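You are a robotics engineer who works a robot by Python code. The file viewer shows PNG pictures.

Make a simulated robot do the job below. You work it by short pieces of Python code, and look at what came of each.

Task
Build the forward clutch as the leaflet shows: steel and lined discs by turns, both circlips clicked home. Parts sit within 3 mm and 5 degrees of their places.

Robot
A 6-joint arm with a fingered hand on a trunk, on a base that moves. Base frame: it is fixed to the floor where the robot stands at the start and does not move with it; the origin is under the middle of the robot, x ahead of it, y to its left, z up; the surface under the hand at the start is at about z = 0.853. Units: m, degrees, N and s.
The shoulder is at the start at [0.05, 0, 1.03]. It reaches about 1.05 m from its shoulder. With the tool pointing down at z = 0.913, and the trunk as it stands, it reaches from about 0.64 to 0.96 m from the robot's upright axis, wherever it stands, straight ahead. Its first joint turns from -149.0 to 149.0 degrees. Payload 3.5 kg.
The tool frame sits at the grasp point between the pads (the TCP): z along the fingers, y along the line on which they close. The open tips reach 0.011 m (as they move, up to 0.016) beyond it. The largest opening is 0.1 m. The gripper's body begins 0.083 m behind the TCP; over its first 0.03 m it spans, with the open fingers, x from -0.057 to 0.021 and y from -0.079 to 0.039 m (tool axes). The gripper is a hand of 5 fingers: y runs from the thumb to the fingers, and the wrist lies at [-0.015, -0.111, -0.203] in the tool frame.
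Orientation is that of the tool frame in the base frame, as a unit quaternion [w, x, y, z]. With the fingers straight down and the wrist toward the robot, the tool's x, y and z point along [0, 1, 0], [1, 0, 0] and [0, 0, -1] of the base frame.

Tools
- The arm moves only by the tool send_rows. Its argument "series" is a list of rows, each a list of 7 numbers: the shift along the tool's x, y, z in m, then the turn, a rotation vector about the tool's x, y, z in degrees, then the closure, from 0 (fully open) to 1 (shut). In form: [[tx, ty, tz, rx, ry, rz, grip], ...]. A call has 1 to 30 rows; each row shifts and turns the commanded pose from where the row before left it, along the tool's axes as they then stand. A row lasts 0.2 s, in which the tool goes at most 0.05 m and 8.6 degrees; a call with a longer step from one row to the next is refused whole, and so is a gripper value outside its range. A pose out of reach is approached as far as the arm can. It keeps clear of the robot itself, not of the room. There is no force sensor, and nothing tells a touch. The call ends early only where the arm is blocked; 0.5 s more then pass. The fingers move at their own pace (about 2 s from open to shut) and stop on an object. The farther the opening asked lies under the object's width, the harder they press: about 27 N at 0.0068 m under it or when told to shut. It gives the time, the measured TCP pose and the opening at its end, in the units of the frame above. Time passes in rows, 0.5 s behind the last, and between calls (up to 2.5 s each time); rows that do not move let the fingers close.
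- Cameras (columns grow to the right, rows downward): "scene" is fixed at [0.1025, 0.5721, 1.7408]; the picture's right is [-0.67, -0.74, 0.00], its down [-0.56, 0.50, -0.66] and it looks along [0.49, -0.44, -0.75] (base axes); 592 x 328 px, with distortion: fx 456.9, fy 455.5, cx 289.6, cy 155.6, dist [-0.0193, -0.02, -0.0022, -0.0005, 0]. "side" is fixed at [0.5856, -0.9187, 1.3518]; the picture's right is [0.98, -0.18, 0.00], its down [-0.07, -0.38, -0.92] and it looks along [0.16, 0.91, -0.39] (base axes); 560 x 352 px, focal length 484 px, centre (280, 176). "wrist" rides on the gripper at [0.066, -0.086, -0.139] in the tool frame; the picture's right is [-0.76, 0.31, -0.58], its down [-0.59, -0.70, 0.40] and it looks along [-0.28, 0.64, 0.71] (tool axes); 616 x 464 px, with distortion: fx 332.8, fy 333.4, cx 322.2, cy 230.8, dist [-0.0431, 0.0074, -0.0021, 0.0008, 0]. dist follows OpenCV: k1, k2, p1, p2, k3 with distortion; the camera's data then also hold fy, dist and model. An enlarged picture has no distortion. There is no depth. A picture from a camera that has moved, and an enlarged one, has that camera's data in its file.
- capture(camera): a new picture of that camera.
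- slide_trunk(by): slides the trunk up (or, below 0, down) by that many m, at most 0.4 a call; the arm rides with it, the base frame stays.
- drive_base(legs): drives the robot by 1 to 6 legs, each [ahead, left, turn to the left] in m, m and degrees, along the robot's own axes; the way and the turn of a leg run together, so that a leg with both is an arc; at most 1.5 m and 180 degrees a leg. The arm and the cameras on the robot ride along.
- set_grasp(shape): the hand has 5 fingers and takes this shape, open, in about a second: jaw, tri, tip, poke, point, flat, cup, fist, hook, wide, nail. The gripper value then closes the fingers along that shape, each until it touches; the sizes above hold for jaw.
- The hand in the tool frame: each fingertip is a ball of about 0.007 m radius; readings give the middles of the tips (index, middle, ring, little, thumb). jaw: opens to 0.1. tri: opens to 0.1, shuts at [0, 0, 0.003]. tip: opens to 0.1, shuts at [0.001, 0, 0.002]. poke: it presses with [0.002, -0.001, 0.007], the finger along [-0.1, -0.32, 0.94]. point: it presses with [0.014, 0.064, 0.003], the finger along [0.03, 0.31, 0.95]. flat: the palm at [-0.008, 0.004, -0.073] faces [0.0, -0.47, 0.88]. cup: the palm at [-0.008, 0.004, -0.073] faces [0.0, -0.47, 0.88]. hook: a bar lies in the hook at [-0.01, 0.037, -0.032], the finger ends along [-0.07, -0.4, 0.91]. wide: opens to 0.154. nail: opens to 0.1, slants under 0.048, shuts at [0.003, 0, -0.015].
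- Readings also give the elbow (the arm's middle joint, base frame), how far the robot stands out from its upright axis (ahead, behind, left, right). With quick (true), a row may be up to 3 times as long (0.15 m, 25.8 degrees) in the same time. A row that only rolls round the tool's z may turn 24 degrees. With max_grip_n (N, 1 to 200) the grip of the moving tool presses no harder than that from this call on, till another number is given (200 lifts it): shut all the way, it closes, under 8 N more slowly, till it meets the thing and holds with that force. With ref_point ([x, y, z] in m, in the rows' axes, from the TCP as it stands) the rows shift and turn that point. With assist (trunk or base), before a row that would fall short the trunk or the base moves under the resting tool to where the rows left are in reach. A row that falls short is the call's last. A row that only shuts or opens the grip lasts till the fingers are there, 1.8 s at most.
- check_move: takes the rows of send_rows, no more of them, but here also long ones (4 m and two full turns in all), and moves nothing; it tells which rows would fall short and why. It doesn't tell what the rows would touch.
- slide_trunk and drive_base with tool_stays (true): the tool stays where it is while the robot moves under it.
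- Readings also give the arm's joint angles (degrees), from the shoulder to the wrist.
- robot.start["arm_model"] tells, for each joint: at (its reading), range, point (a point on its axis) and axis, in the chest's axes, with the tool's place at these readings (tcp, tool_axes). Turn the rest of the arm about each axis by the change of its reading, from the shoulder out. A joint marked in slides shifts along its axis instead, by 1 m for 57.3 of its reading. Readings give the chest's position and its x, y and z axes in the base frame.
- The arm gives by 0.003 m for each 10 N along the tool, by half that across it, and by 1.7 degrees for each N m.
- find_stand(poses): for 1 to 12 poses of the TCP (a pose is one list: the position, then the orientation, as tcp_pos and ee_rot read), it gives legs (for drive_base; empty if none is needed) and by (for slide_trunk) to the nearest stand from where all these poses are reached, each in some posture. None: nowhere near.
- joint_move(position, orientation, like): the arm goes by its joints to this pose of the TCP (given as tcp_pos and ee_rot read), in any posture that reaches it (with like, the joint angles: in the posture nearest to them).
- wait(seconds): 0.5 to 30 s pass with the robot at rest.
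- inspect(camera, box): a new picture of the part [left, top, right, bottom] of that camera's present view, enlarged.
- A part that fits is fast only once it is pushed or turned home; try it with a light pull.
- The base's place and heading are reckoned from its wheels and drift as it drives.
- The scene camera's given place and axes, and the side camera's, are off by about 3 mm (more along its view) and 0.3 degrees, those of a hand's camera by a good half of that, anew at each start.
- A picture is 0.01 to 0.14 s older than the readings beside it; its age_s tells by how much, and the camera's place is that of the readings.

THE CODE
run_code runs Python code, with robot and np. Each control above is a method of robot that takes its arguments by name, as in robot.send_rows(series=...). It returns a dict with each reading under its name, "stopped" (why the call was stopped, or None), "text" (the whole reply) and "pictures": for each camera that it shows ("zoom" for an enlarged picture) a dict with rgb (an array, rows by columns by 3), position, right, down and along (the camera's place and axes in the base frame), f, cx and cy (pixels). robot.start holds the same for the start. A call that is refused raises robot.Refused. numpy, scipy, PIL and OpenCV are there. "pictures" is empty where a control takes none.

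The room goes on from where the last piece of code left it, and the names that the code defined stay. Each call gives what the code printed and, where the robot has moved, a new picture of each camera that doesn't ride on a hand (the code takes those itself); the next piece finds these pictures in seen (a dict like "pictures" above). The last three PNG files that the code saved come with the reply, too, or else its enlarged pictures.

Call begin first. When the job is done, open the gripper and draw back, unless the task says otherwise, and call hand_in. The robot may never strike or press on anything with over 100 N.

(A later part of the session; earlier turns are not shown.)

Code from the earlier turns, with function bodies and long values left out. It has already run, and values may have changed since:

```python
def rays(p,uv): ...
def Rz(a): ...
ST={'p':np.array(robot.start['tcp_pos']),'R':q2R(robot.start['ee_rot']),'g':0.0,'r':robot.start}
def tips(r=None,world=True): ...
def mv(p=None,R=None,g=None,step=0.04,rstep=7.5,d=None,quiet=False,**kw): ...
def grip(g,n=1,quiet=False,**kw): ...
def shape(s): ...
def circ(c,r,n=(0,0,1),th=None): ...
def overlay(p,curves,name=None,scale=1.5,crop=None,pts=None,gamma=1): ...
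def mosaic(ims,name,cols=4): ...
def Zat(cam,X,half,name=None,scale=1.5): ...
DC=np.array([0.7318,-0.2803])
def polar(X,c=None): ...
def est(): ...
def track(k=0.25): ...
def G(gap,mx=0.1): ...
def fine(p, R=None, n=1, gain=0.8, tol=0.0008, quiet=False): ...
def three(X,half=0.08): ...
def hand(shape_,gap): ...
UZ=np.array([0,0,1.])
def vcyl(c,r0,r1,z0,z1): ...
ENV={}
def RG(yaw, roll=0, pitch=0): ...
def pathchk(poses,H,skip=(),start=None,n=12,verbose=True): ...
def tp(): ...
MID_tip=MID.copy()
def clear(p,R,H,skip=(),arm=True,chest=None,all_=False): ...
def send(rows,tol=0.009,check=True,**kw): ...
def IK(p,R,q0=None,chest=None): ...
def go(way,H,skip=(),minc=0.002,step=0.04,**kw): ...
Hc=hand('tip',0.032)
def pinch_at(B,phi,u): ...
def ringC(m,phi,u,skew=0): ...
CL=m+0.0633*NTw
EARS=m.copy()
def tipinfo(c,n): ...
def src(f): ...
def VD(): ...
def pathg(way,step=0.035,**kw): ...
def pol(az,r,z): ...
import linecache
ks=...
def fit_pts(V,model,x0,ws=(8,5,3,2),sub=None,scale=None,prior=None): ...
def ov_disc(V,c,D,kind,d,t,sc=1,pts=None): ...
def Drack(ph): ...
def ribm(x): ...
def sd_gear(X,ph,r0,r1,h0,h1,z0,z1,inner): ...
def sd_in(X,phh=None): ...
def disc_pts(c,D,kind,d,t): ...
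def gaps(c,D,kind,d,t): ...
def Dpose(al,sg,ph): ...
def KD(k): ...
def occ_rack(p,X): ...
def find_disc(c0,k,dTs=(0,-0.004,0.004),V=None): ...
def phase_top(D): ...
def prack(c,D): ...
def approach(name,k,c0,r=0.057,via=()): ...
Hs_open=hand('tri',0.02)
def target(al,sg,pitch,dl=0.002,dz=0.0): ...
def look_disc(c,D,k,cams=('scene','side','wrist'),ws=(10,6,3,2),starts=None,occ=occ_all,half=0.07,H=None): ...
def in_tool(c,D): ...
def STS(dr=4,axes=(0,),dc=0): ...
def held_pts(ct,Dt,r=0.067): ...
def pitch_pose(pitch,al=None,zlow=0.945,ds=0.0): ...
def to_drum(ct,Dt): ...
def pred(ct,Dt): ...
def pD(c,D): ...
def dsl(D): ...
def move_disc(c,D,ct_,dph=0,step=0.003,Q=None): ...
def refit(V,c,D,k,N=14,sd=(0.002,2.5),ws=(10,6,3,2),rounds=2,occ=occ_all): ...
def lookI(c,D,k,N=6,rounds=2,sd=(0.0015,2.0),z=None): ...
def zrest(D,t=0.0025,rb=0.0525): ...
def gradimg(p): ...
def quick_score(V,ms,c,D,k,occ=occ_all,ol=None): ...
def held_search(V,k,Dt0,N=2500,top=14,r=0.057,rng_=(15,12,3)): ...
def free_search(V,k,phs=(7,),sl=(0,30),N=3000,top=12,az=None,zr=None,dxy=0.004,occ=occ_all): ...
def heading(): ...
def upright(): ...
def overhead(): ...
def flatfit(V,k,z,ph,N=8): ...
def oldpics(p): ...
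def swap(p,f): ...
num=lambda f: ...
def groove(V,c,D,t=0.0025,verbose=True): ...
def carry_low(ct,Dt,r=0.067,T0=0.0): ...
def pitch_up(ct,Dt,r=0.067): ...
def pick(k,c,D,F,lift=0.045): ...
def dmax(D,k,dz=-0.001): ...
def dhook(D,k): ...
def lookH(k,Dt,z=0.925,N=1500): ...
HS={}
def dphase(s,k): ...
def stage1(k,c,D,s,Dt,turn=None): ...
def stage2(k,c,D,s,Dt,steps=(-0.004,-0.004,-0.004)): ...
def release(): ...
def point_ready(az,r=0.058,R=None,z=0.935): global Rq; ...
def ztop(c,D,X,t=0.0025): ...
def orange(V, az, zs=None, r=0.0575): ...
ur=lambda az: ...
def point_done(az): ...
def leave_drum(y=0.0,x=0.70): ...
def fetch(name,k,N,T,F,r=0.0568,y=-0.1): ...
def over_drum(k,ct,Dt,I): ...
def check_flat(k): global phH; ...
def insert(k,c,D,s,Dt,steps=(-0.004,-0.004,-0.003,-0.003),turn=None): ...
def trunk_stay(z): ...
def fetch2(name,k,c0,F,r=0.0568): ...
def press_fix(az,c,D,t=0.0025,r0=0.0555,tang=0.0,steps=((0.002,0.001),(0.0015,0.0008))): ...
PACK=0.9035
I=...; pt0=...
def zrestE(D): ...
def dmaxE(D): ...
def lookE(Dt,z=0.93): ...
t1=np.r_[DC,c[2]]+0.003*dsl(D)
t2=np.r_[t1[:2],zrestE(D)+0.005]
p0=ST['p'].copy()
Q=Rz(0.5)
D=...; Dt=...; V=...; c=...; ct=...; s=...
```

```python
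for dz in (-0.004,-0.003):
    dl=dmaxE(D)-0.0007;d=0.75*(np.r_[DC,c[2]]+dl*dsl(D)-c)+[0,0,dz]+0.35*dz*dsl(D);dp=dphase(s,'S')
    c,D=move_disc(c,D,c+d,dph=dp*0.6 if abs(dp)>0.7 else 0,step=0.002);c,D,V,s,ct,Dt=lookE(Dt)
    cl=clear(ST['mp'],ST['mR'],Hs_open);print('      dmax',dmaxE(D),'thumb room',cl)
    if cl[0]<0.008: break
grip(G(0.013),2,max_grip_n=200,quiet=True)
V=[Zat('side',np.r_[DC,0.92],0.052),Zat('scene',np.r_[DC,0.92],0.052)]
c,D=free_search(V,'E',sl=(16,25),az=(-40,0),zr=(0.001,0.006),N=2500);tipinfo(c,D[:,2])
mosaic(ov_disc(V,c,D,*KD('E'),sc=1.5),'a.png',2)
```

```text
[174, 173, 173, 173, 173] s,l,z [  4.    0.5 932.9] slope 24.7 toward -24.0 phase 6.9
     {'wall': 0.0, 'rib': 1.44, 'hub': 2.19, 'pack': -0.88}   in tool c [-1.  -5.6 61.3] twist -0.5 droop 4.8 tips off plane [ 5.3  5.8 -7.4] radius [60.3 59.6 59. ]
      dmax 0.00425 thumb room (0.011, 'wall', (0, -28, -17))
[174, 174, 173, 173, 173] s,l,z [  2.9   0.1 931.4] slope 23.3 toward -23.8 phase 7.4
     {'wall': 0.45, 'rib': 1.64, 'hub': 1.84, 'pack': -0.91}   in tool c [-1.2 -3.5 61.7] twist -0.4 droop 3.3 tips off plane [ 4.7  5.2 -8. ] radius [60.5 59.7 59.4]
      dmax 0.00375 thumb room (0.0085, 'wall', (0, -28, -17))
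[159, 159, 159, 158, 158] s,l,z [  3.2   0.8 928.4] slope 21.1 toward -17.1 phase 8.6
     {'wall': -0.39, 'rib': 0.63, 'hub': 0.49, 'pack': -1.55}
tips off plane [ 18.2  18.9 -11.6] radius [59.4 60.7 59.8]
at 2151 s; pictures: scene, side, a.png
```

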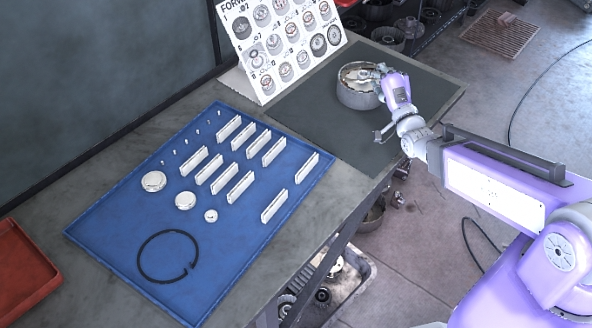

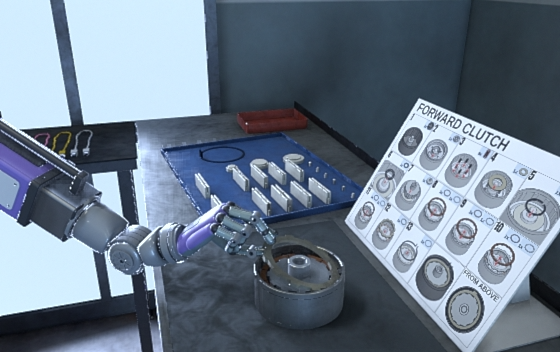

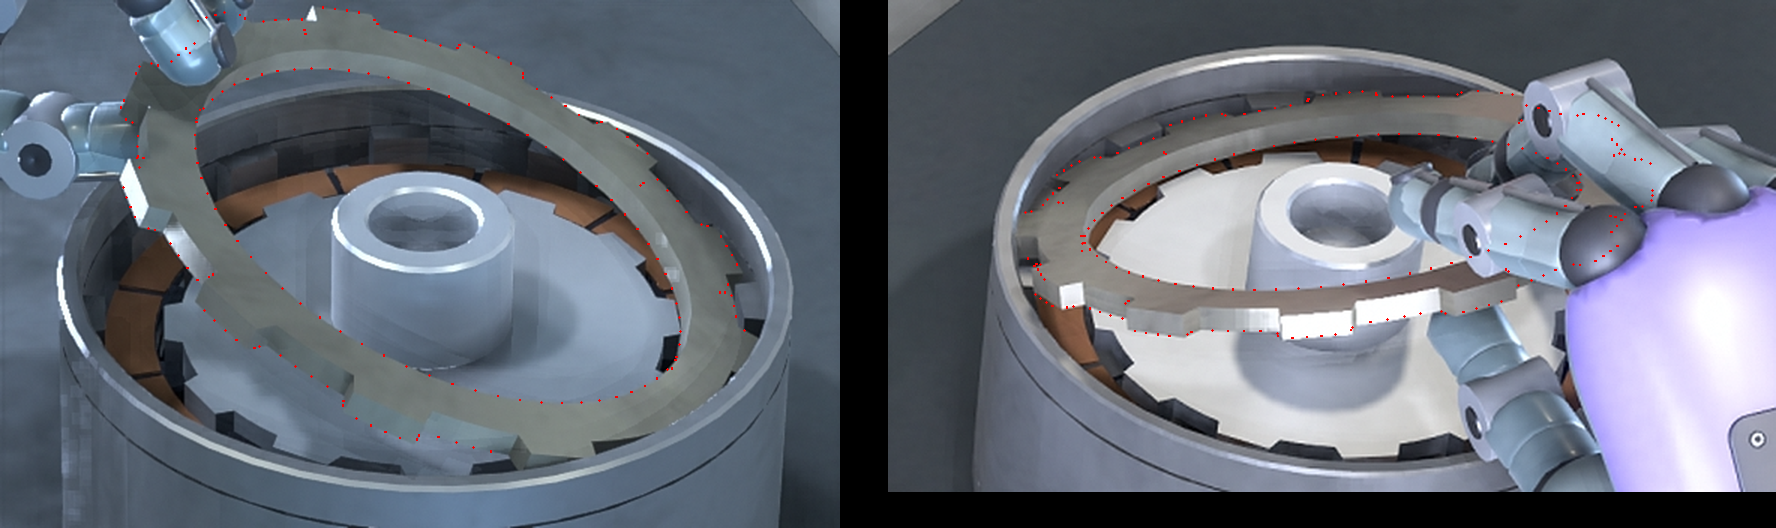

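```python
d=ST['R'].T@(-0.034*heading());send([[*map(float,d),0,0,0,ST['g']],[0,0,0,0,0,0,ST['g']]]);robot.wait(seconds=0.5)
V=[Zat('side',np.r_[DC,0.908],0.052),Zat('scene',np.r_[DC,0.908],0.052)]
mosaic([overlay(v,[],scale=1.5,gamma=0.75) for v in V],'a.png',2)
```

```text
at 2152 s; pictures: scene, side, a.png
```

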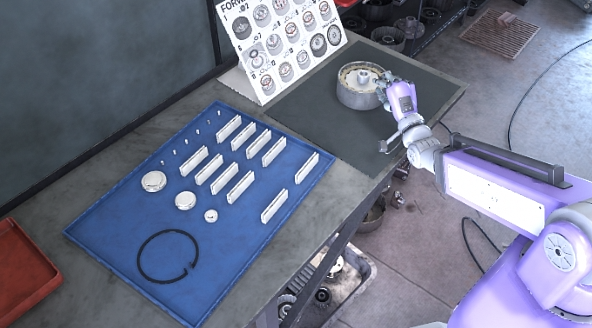

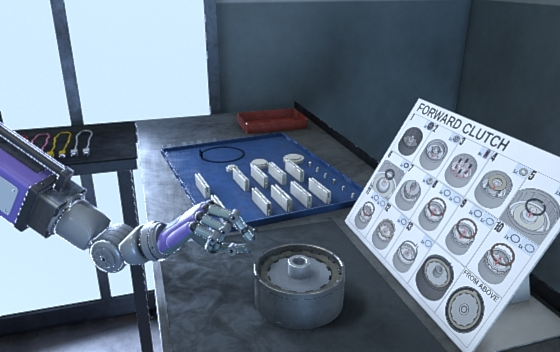

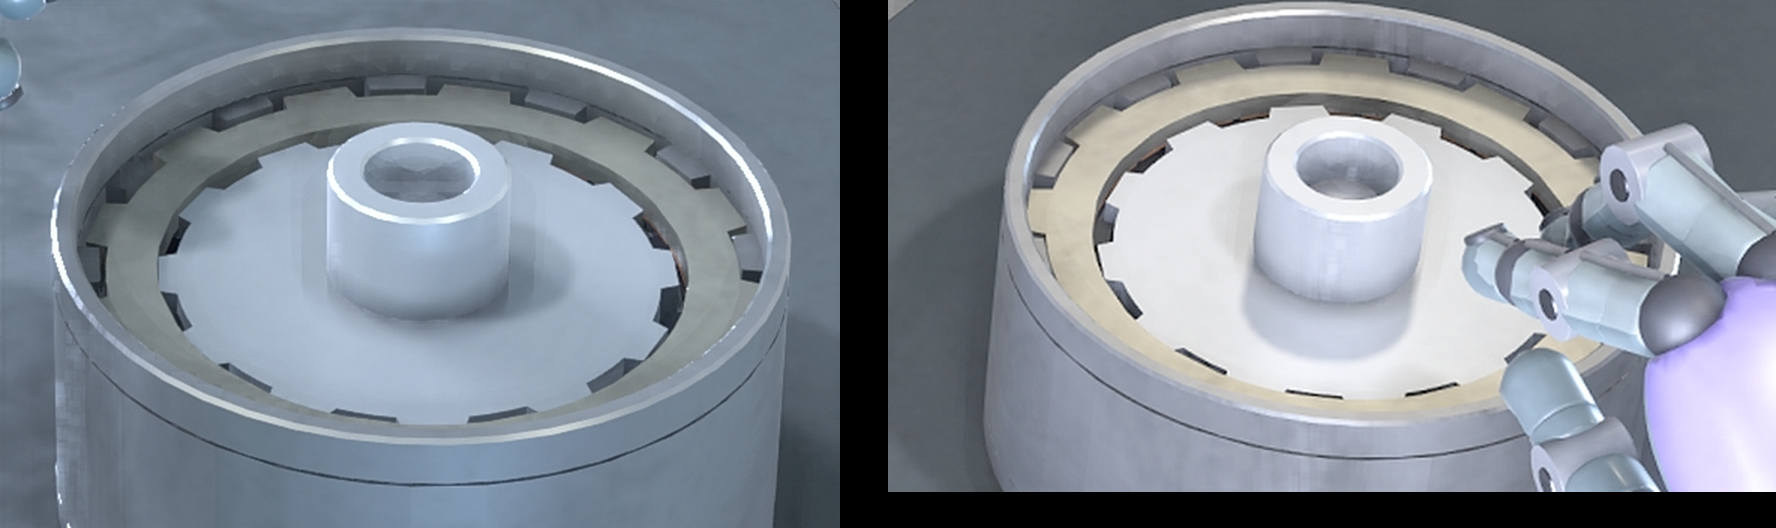

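```python
upright();c,D,V=check_flat('E')
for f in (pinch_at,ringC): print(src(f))
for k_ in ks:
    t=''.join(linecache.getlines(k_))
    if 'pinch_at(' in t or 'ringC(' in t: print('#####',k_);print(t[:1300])
```

```text
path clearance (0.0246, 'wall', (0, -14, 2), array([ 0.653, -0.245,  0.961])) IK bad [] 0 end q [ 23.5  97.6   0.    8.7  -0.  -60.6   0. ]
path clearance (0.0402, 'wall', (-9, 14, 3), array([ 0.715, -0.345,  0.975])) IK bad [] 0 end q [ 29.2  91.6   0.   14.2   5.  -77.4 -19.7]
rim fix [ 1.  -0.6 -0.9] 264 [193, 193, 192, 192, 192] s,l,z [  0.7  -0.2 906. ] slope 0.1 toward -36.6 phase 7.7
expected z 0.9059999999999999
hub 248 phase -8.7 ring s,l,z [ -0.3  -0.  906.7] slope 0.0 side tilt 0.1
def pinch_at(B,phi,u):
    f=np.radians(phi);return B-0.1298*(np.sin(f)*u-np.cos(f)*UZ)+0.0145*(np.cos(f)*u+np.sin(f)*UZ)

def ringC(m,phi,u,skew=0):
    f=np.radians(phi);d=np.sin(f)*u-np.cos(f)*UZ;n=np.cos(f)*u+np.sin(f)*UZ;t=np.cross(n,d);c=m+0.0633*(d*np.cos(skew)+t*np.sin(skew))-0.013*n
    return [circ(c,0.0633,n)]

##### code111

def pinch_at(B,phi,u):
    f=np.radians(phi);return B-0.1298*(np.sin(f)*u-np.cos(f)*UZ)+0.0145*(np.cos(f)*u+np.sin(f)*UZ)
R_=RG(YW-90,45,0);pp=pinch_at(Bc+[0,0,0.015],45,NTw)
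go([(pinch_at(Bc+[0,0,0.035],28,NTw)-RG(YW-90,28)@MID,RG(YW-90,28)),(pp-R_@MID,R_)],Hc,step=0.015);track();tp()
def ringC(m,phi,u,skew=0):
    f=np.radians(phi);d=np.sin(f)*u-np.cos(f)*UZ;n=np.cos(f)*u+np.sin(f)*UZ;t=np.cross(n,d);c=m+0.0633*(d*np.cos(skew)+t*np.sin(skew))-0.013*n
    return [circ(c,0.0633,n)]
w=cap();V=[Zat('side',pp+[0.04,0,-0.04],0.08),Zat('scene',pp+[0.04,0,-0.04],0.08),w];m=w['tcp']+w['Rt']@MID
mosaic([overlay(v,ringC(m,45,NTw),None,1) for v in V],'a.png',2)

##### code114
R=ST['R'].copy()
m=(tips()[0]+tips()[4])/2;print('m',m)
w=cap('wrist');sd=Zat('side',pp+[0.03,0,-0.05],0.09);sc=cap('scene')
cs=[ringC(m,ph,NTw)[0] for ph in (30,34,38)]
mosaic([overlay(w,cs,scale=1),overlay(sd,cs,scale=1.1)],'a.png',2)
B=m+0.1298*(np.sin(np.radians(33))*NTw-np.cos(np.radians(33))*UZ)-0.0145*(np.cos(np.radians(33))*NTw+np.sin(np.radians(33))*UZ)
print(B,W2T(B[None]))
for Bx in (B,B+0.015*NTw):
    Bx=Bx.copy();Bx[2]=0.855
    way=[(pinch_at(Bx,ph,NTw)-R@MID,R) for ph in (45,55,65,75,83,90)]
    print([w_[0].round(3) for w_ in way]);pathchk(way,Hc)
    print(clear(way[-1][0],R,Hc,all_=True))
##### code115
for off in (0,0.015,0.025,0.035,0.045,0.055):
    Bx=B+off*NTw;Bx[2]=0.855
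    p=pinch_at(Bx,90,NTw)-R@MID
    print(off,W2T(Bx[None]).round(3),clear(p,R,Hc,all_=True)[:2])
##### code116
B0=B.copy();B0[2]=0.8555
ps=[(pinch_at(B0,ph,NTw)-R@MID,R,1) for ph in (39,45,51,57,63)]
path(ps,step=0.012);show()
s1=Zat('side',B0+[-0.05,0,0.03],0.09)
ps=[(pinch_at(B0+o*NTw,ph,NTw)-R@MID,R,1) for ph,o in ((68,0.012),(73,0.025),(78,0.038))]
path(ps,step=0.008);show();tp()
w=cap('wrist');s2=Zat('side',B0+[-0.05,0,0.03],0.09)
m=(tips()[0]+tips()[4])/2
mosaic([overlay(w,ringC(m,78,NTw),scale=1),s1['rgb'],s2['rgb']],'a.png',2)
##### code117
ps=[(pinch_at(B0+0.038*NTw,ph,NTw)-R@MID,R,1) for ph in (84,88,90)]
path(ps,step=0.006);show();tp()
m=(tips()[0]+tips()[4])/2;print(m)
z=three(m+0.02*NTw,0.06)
at 2159 s; pictures: scene, side, a.png
```

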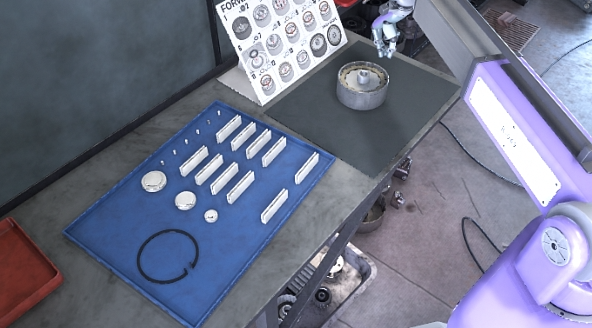

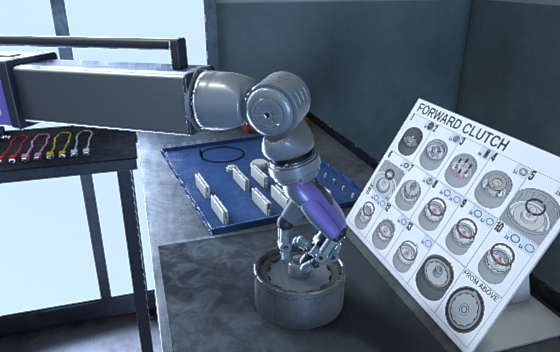

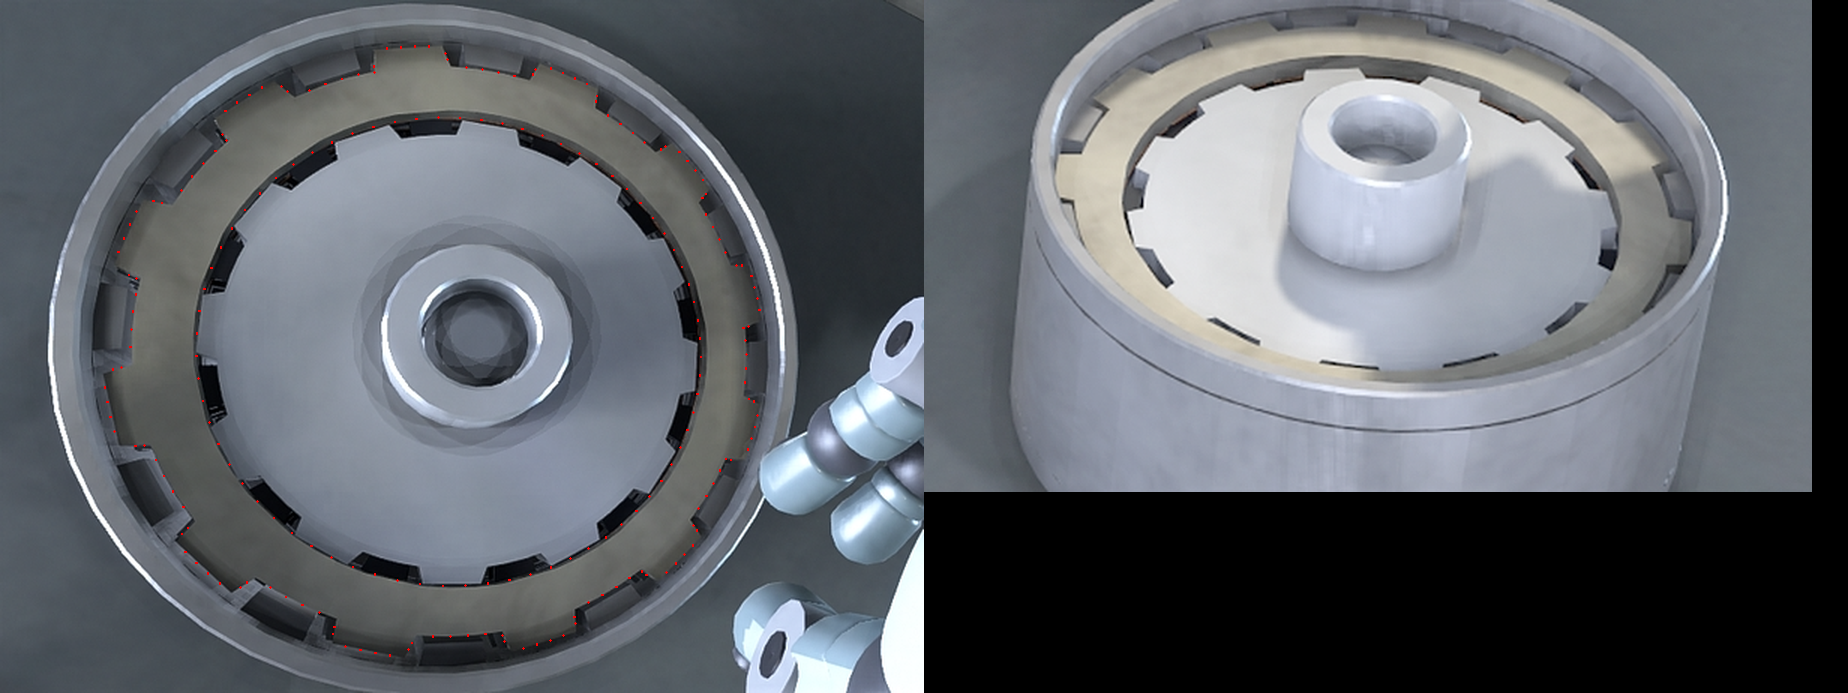

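```python
PACK=0.9085;ENV['packD']=vcyl(DC,0.0525,0.067,0.8835,0.9085)
leave_drum(0.0,0.72)
c0=np.r_[np.array(CL)[:2],0.856];V=[Zat('scene',c0,0.065),Zat('side',c0,0.05)]
def mC(x):
    th=np.radians(np.arange(0,360,3.0));th=th[np.abs((np.degrees(th)-194+180)%360-180)>14];E=np.c_[np.cos(th),np.sin(th),0*th];T=np.c_[-np.sin(th),np.cos(th),0*th];return th,E,T
th,E_,T_=mC(None)
def fitC(V,c0,ro=0.0668,ri=0.0602,t=0.002):
    res=[]
    for p in V:
        v=np.array(p['position'])-c0;f=(E_@v>0)
        def mod(x):
            c=np.r_[x[:2]*1e-3,0.855];X=np.r_[c+x[2]*1e-3*E_+np.outer(~f,UZ)*x[4]*1e-3,c+x[3]*1e-3*E_+np.outer(f,UZ)*x[4]*1e-3];return X,np.r_[T_,T_]
        x,s=fit_pts([p],mod,[*c0[:2]*1e3,ro*1e3,ri*1e3,t*1e3],ws=(10,6,3,2));res.append((x,s,mod(x)[0]));print(x.round(2),int(s))
    return res
res=fitC(V,c0);eA=np.r_[np.array(EARS)[:2],0.867]
mosaic([overlay(v,[r_[2]],scale=1.5) for v,r_ in zip(V,res)]+[overlay(Zat(q,eA,0.018),[],scale=1.5,gamma=0.6) for q in ('scene','side')],'a.png',2)
print(MID_tip,len(Hc))
for roll in (-45,-30,-15,0,15,30,45):
    R1=RG(14-90,roll,0);R2=RG(-23-90,roll,0);p1=np.r_[eA[:2],0.872]-R1@MID_tip;p2=pol(157,0.0635,0.9285)-R2@MID_tip;Ht=hand('tip',0.028)
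    print(roll,IK(p1,R1),clear(p1,R1,Ht,skip=('Cflat','earsflat')),'|',IK(p2,R2),clear(p2,R2,Ht[Ht[:,2]<-0.008]))
```

```text
[653.   434.33  67.1   60.37   2.39] 207
[652.35 432.2   66.92  60.22   2.39] 180
[ 0.0004 -0.0003  0.003 ] 134
-45 (array([ -41.1,   79.6,    0. ,   22.4,  -21.8, -131.4,   94.7]), False) (0.0096, 'table', (0, 21, 3)) | (array([  14.6,   82.9,    0. ,   19.7,  -38.7, -124.9,   72.3]), False) (0.0116, 'wall', (0, -28, -10))
-30 (array([ -42.5,   81.1,    0. ,   19.9,  -23.4, -121.5,  103.3]), False) (0.0096, 'table', (0, 21, 3)) | (array([  14.1,   84.7,    0. ,   17. ,  -36. , -114.9,   82.1]), True) (0.0129, 'wall', (0, -28, -10))
-15 (array([ -44.3,   81.8,    0. ,   17.2,  -26.5, -111.5,  112. ]), True) (0.0097, 'table', (1, 21, 3)) | (array([  13.5,   85.6,    0. ,   14. ,  -35.2, -104.1,   91.3]), True) (0.0138, 'wall', (0, -28, -10))
0 (array([ -46.5,   81.5,    0. ,   14.6,  -31.2, -101.6,  121.6]), True) (0.0097, 'table', (0, -21, 3)) | (array([ 12.7,  85.5,   0. ,  10.9, -36.3, -92.6, 100.9]), True) (0.0141, 'wall', (0, -28, -10))
15 (array([-48.8,  80.1,   0. ,  12.2, -37.8, -92.2, 132.5]), True) (0.0096, 'table', (0, -21, 3)) | (array([ 11.8,  84.2,   0. ,   8. , -39.7, -80.5, 111.7]), True) (0.0136, 'wall', (0, -28, -10))
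30 (array([-51.3,  77.4,   0. ,  10.3, -46.4, -83.9, 145.5]), True) (0.0095, 'table', (0, -21, 3)) | (array([ 10.9,  81.3,   0. ,   5.5, -46.2, -68.5, 125.1]), True) (0.0124, 'wall', (0, -28, -10))
45 (array([-53.6,  73.6,   0. ,   9. , -57.4, -77.9, 160.7]), True) (0.0094, 'table', (0, -21, 3)) | (array([ 10. ,  76.9,   0. ,   3.7, 122.6,  57.8, -37.1]), True) (0.0108, 'wall', (0, -28, -10))
at 2163 s; pictures: scene, side, a.png
```

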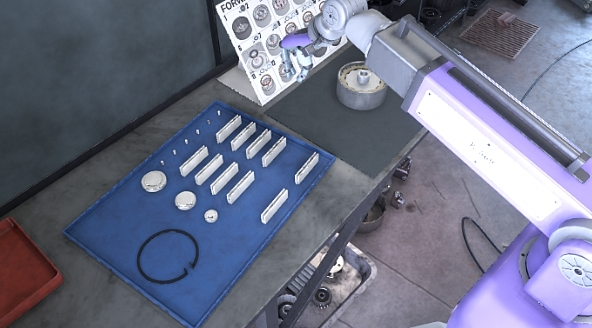

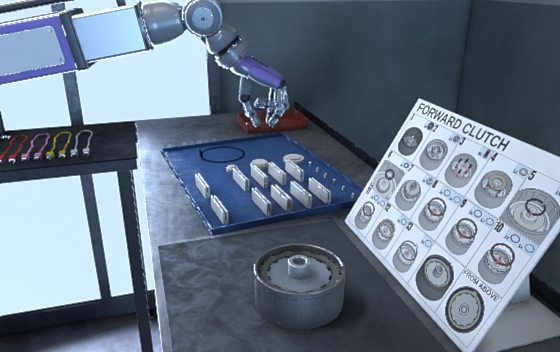

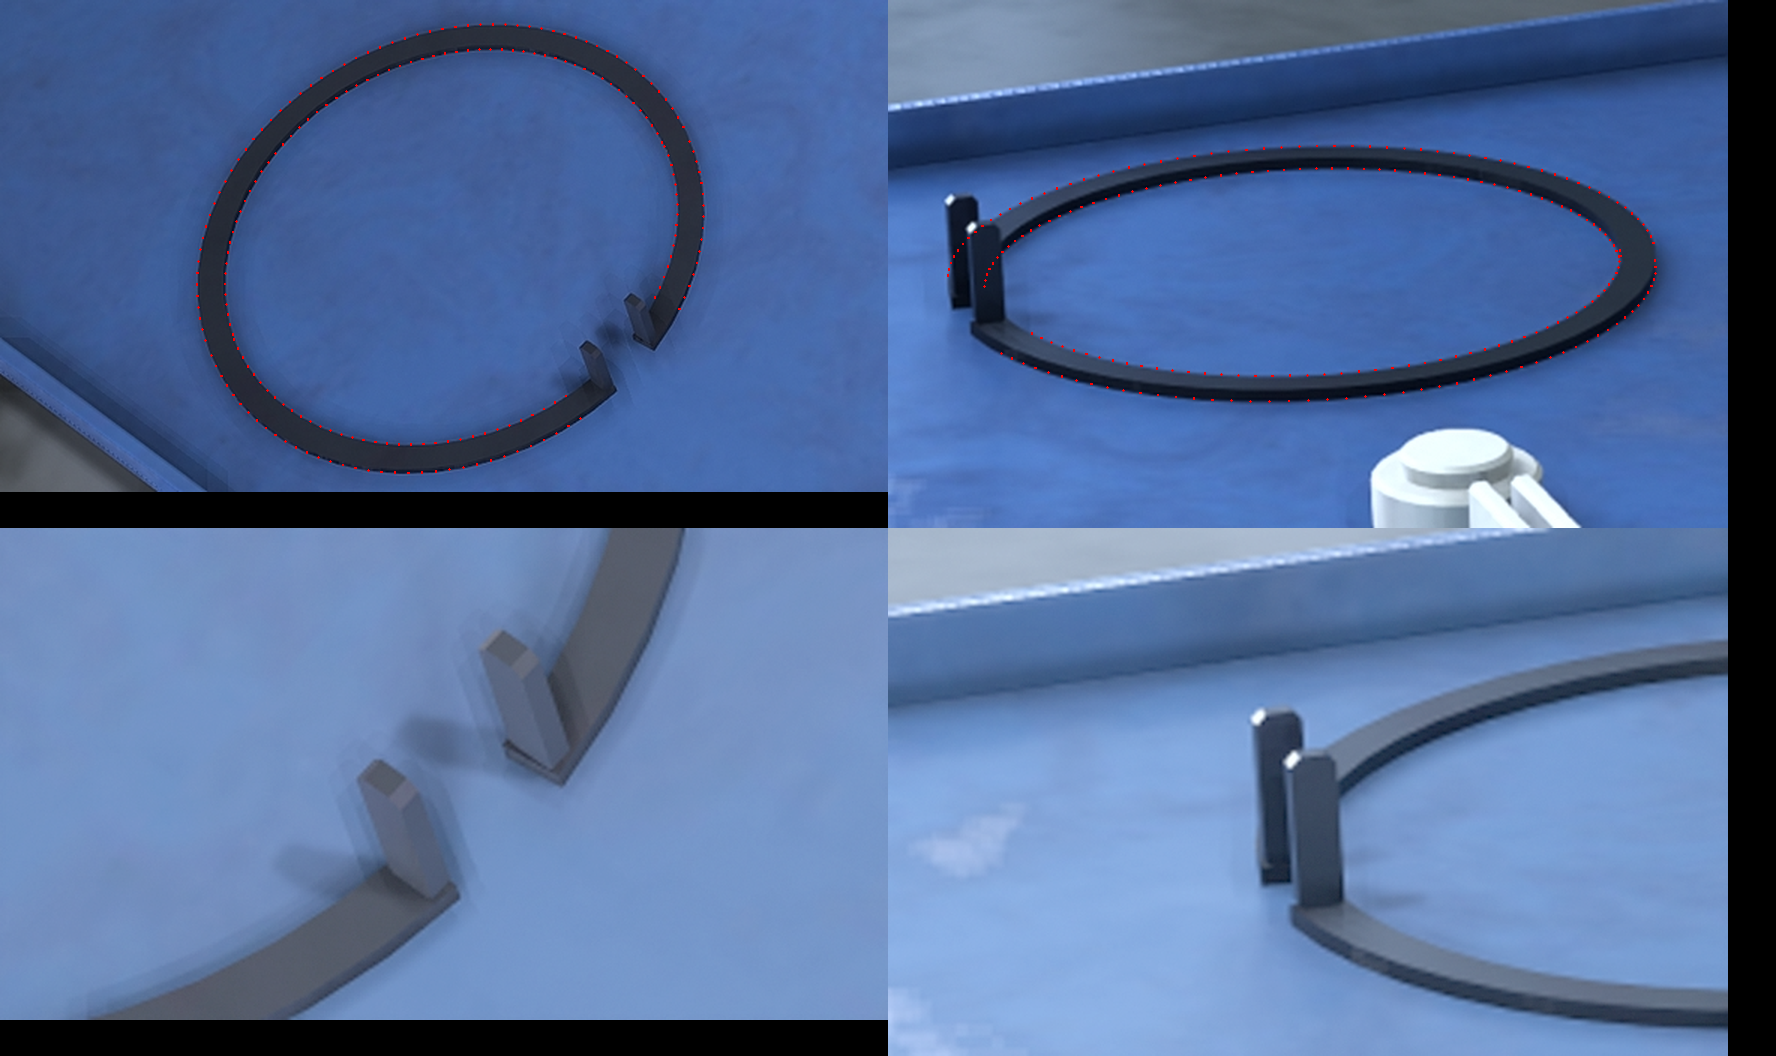

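```python
A_,B_=Zat('scene',eA,0.018),Zat('side',eA,0.018)
def tri2(pa,ua,pb,ub):
    da,db=rays(pa,np.array([ua],float))[0],rays(pb,np.array([ub],float))[0];oa,ob=np.array(pa['position']),np.array(pb['position'])
    t=np.linalg.lstsq(np.c_[da,-db],ob-oa,rcond=None)[0];return (oa+t[0]*da+ob+t[1]*db)/2,np.linalg.norm(oa+t[0]*da-ob-t[1]*db)
e1,r1=tri2(A_,np.array([508,122])/1.5,B_,np.array([423,227])/1.5);e2,r2=tri2(A_,np.array([385,252])/1.5,B_,np.array([389,184])/1.5)
cC=np.array([0.6528,0.4340,0.8562]);em=(e1+e2)/2;print(e1,e2,r1,r2,np.linalg.norm(e1-e2),polar(em,cC))
azE=polar(em,cC)[1]%360;uC=-ur(azE);print(azE)
shape('tip');grip(G(0.034),2,max_grip_n=200);tp();Ht=hand('tip',0.034)
Rc=RG(azE-180-90,15,0);pe=np.r_[em[:2],em[2]-0.0045]-Rc@MID_tip
go([(np.array([0.68,0.25,1.03]),RG(-30,5,0)),(pe+[0,0,0.10],Rc),(pe+[0,0,0.03],Rc)],Ht,minc=0.006,step=0.03);track();robot.wait(seconds=0.5)
def earpts(c,D,H=0.0195):
    # ear boxes: the gap lies along D[:,0]
    out=[]
    for sg in (1,-1):
        for rr in (0.0603,0.066):
            for tt in (0.0067,0.0097): out+=[c+rr*D[:,0]+sg*tt*D[:,1]+z_*D[:,2] for z_ in np.linspace(0.0012,H,9)]
    return np.array(out)
DCl=Rz(azE);V=three(em,0.025);mosaic([overlay(v,[earpts(cC,DCl)],scale=1,gamma=0.7,pts=tips()[[0,4]]) for v in V],'a.png',3)
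```

```text
[0.5929 0.4121 0.8758] [0.5893 0.4283 0.8758] 0.00041118068169890965 0.0005422808886154143 0.016584439009591872 [   0.0632 -167.3738    0.8758]
192.62622754137513
gap 0.0311 tips [-0.0002, 0.0246, 0.004] [-0.0094, -0.0119, -0.0319] [0.0001, -0.0244, 0.0029]
2166.1 gap 0.0311 idx [-0.2 24.6  4. ] thumb [  0.1 -24.4   2.9] mid [ -9.4 -11.9 -31.9]
path clearance (0.0179, 'earsflat', (0, -24, 3), array([0.59 , 0.42 , 0.904])) IK bad [] 0 end q [-48.8  82.5   0.   12.  -37.6 -94.9 132.1]
at 2172 s; pictures: scene, side, a.png
```

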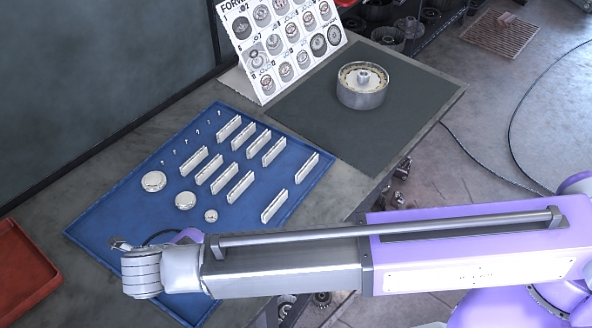

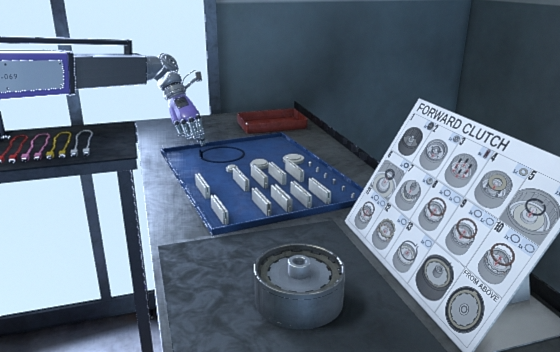

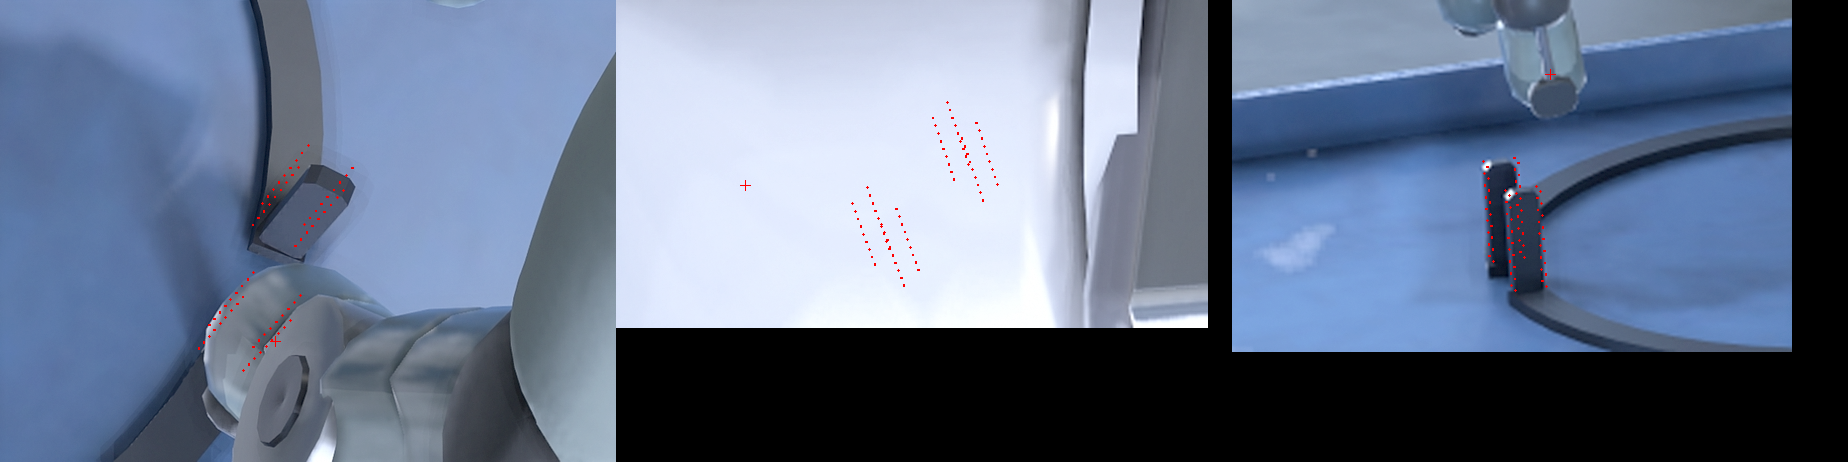

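```python
mv(pe+[0,0,0.008],Rc,step=0.006,quiet=True);mv(pe,Rc,step=0.003,quiet=True);fine(pe,Rc,n=2,gain=0.6)
def earviews():
    w=Zat('wrist',em-[0,0,0.006],0.025);s_=Zat('side',em-[0,0,0.004],0.018);T=tips(world=False)[[0,4]]@w['Rt'].T+w['tcp']
    print('tips rel ears (radial,tang,z) mm',(((T-em)@DCl)*1e3).round(1).tolist())
    mosaic([overlay(v,[earpts(cC,DCl)],scale=1.5,gamma=0.7,pts=T) for v in (w,s_)],'a.png',2);return w,s_
w,s_=earviews()
```

```text
fine err mm [-0.7 -0.3 -1.4] rot [0.04 0.19 0.06]
tips rel ears (radial,tang,z) mm [[1.1, 25.0, -7.0], [1.1, -24.0, -5.8]]
at 2175 s; pictures: scene, side, a.png
```

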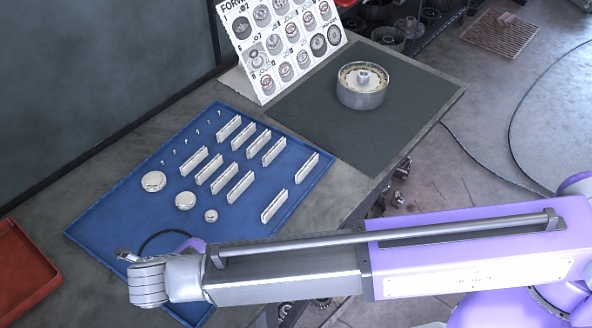

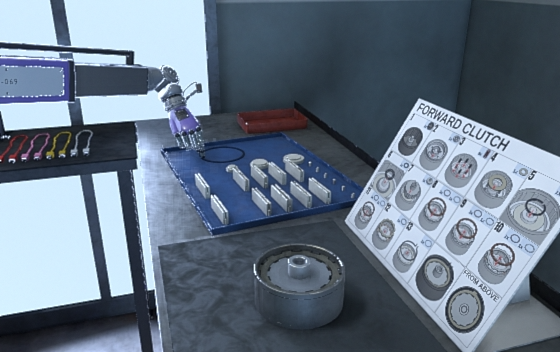

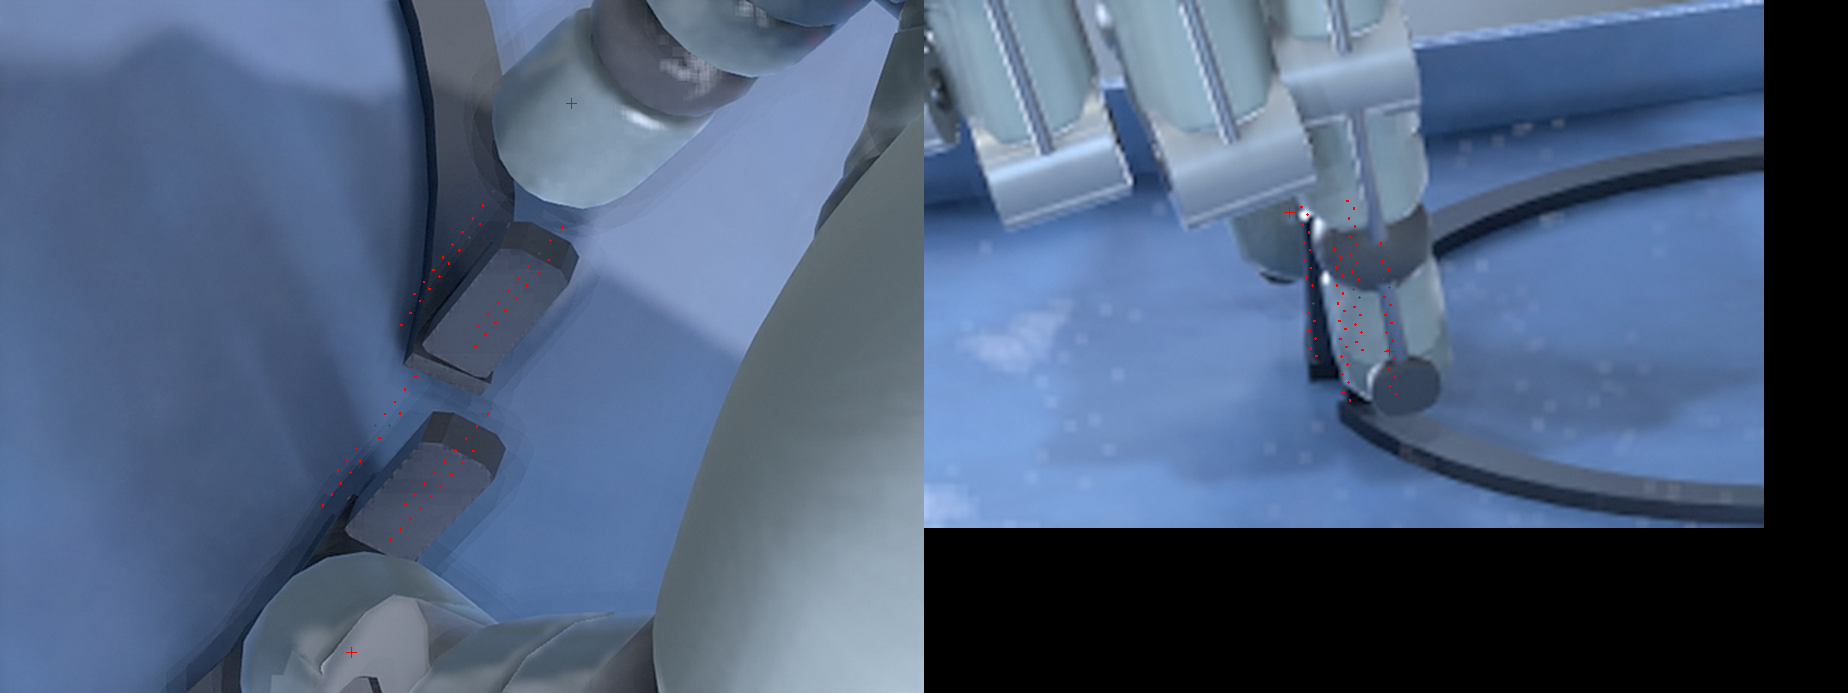

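```python
mv(d=[0,0,0.0018],step=0.001,quiet=True); robot.wait(seconds=0.5); est(); w,s_=earviews(); tp(); print(ST['p'],ST['mp'],ST['ep'])
```

```text
tips rel ears (radial,tang,z) mm [[0.0, 25.0, -5.1], [0.1, -24.0, -3.8]]
2175.6 gap 0.0312 idx [-0.2 24.6  4. ] thumb [  0.1 -24.4   2.9] mid [ -9.4 -11.9 -31.9]
[0.5901 0.4196 0.8759] [0.5906 0.4204 0.874 ] [0.5903 0.4196 0.8747]
at 2176 s; pictures: scene, side, a.png
```

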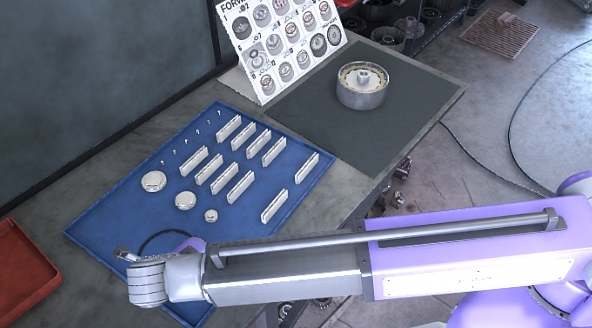

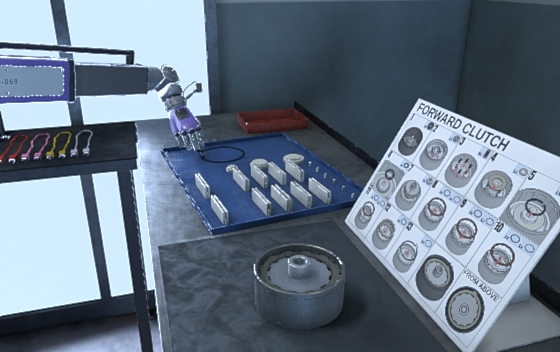

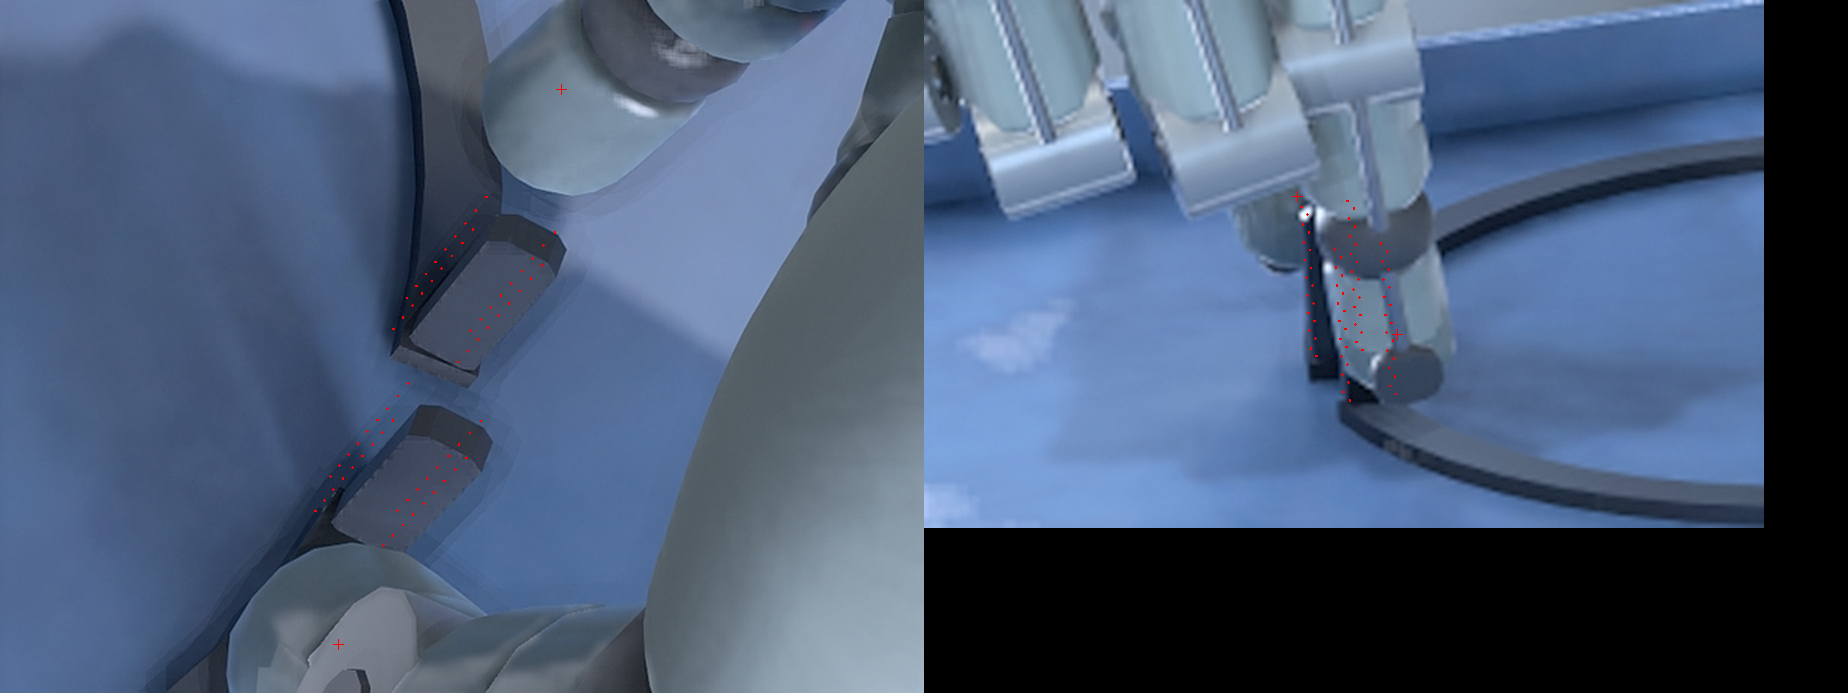

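```python
mv(d=0.0008*DCl[:,0],step=0.001,quiet=True)
grip(G(0.021),2,quiet=True,max_grip_n=5);tp()
grip(1,3,quiet=True,max_grip_n=6);tp()
grip(1,3,quiet=True,max_grip_n=15);tp()
est();w,s_=earviews()
```

```text
2178.1 gap 0.0228 idx [ 1.1 15.4  2.5] thumb [  0.1 -15.6   2.1] mid [ -9.2 -12.8 -35.4]
2179.1 gap 0.0222 idx [ 1.1 15.4  2.5] thumb [  0.9 -15.1   1.5] mid [ -8.3 -15.7 -47.1]
2180.0 gap 0.0131 idx [ 0.7 14.3  3. ] thumb [  0.5 -13.9   1.8] mid [ -8.2 -16.5 -48.8]
tips rel ears (radial,tang,z) mm [[0.6, 15.3, -4.3], [1.1, -12.9, -3.2]]
at 2180 s; pictures: scene, side, a.png
```

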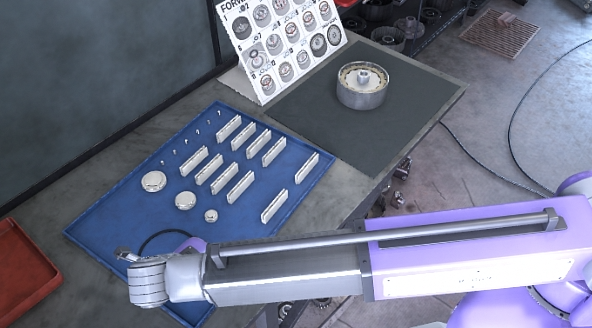

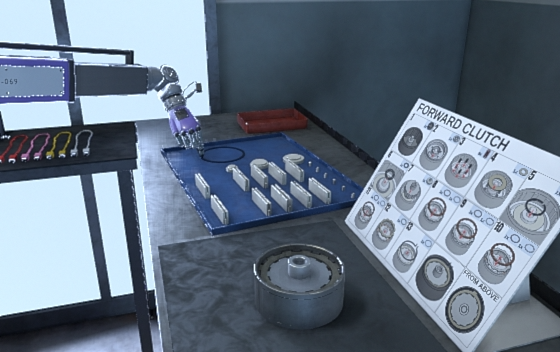

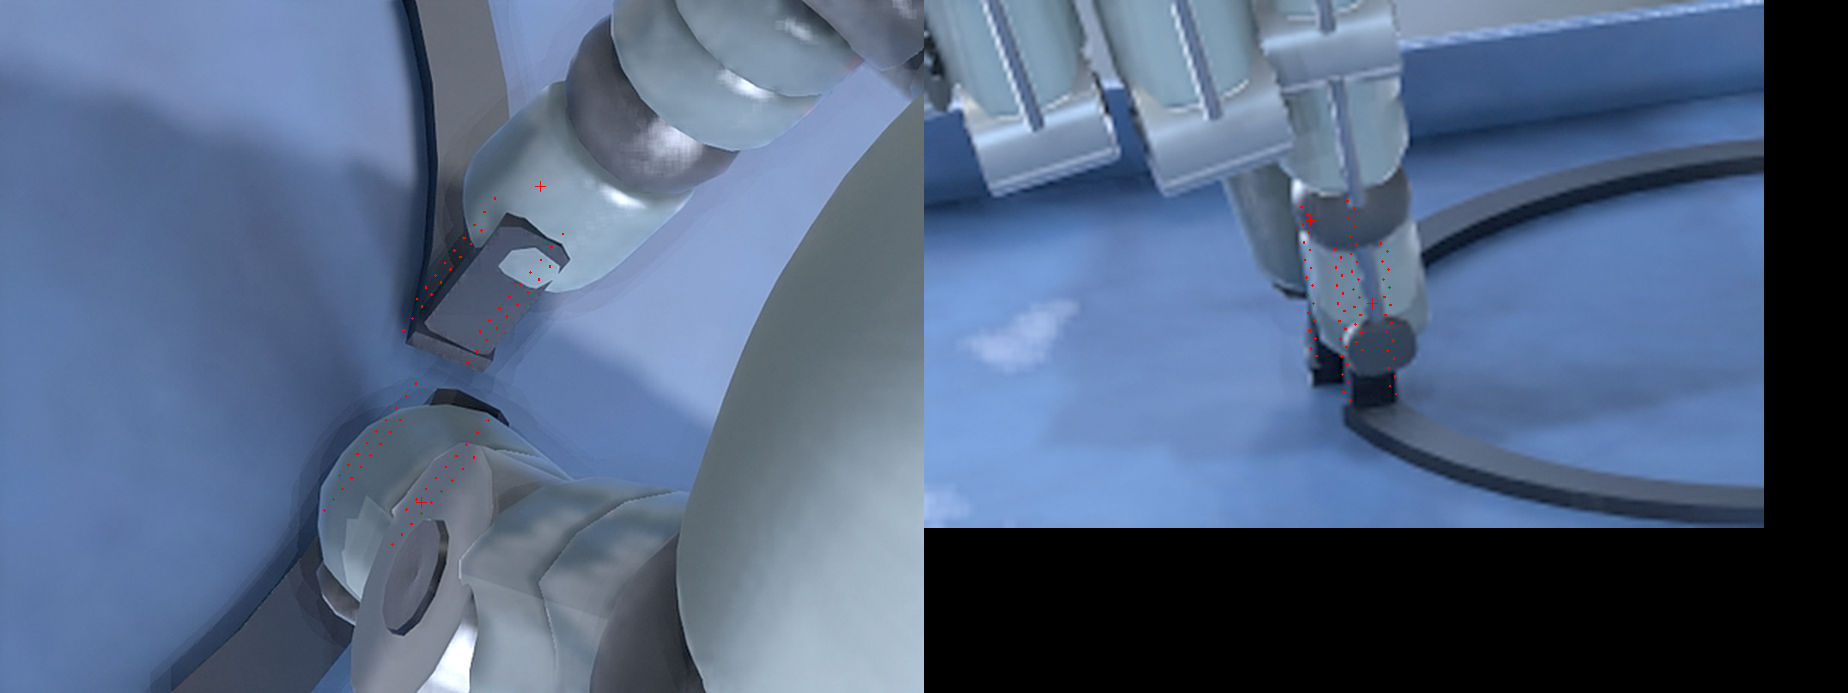

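```python
mv(d=[0,0,0.015],step=0.003,quiet=True);robot.wait(seconds=0.5);tp();est()
m=ST['ep']+ST['eR']@MID_tip;print(m)
a=Zat('side',np.r_[cC[:2],0.875],0.05);b=Zat('wrist',m,0.05)
mosaic([overlay(v,[circ(np.r_[cC[:2],0.8574],0.0637,UZ)],scale=1.5,gamma=0.7) for v in (a,b)],'a.png',2)
```

```text
2181.3 gap 0.0128 idx [ 0.7 14.3  3. ] thumb [  0.5 -13.9   1.8] mid [ -8.2 -16.5 -48.8]
[0.5916 0.4181 0.8876]
at 2182 s; pictures: scene, side, a.png
```

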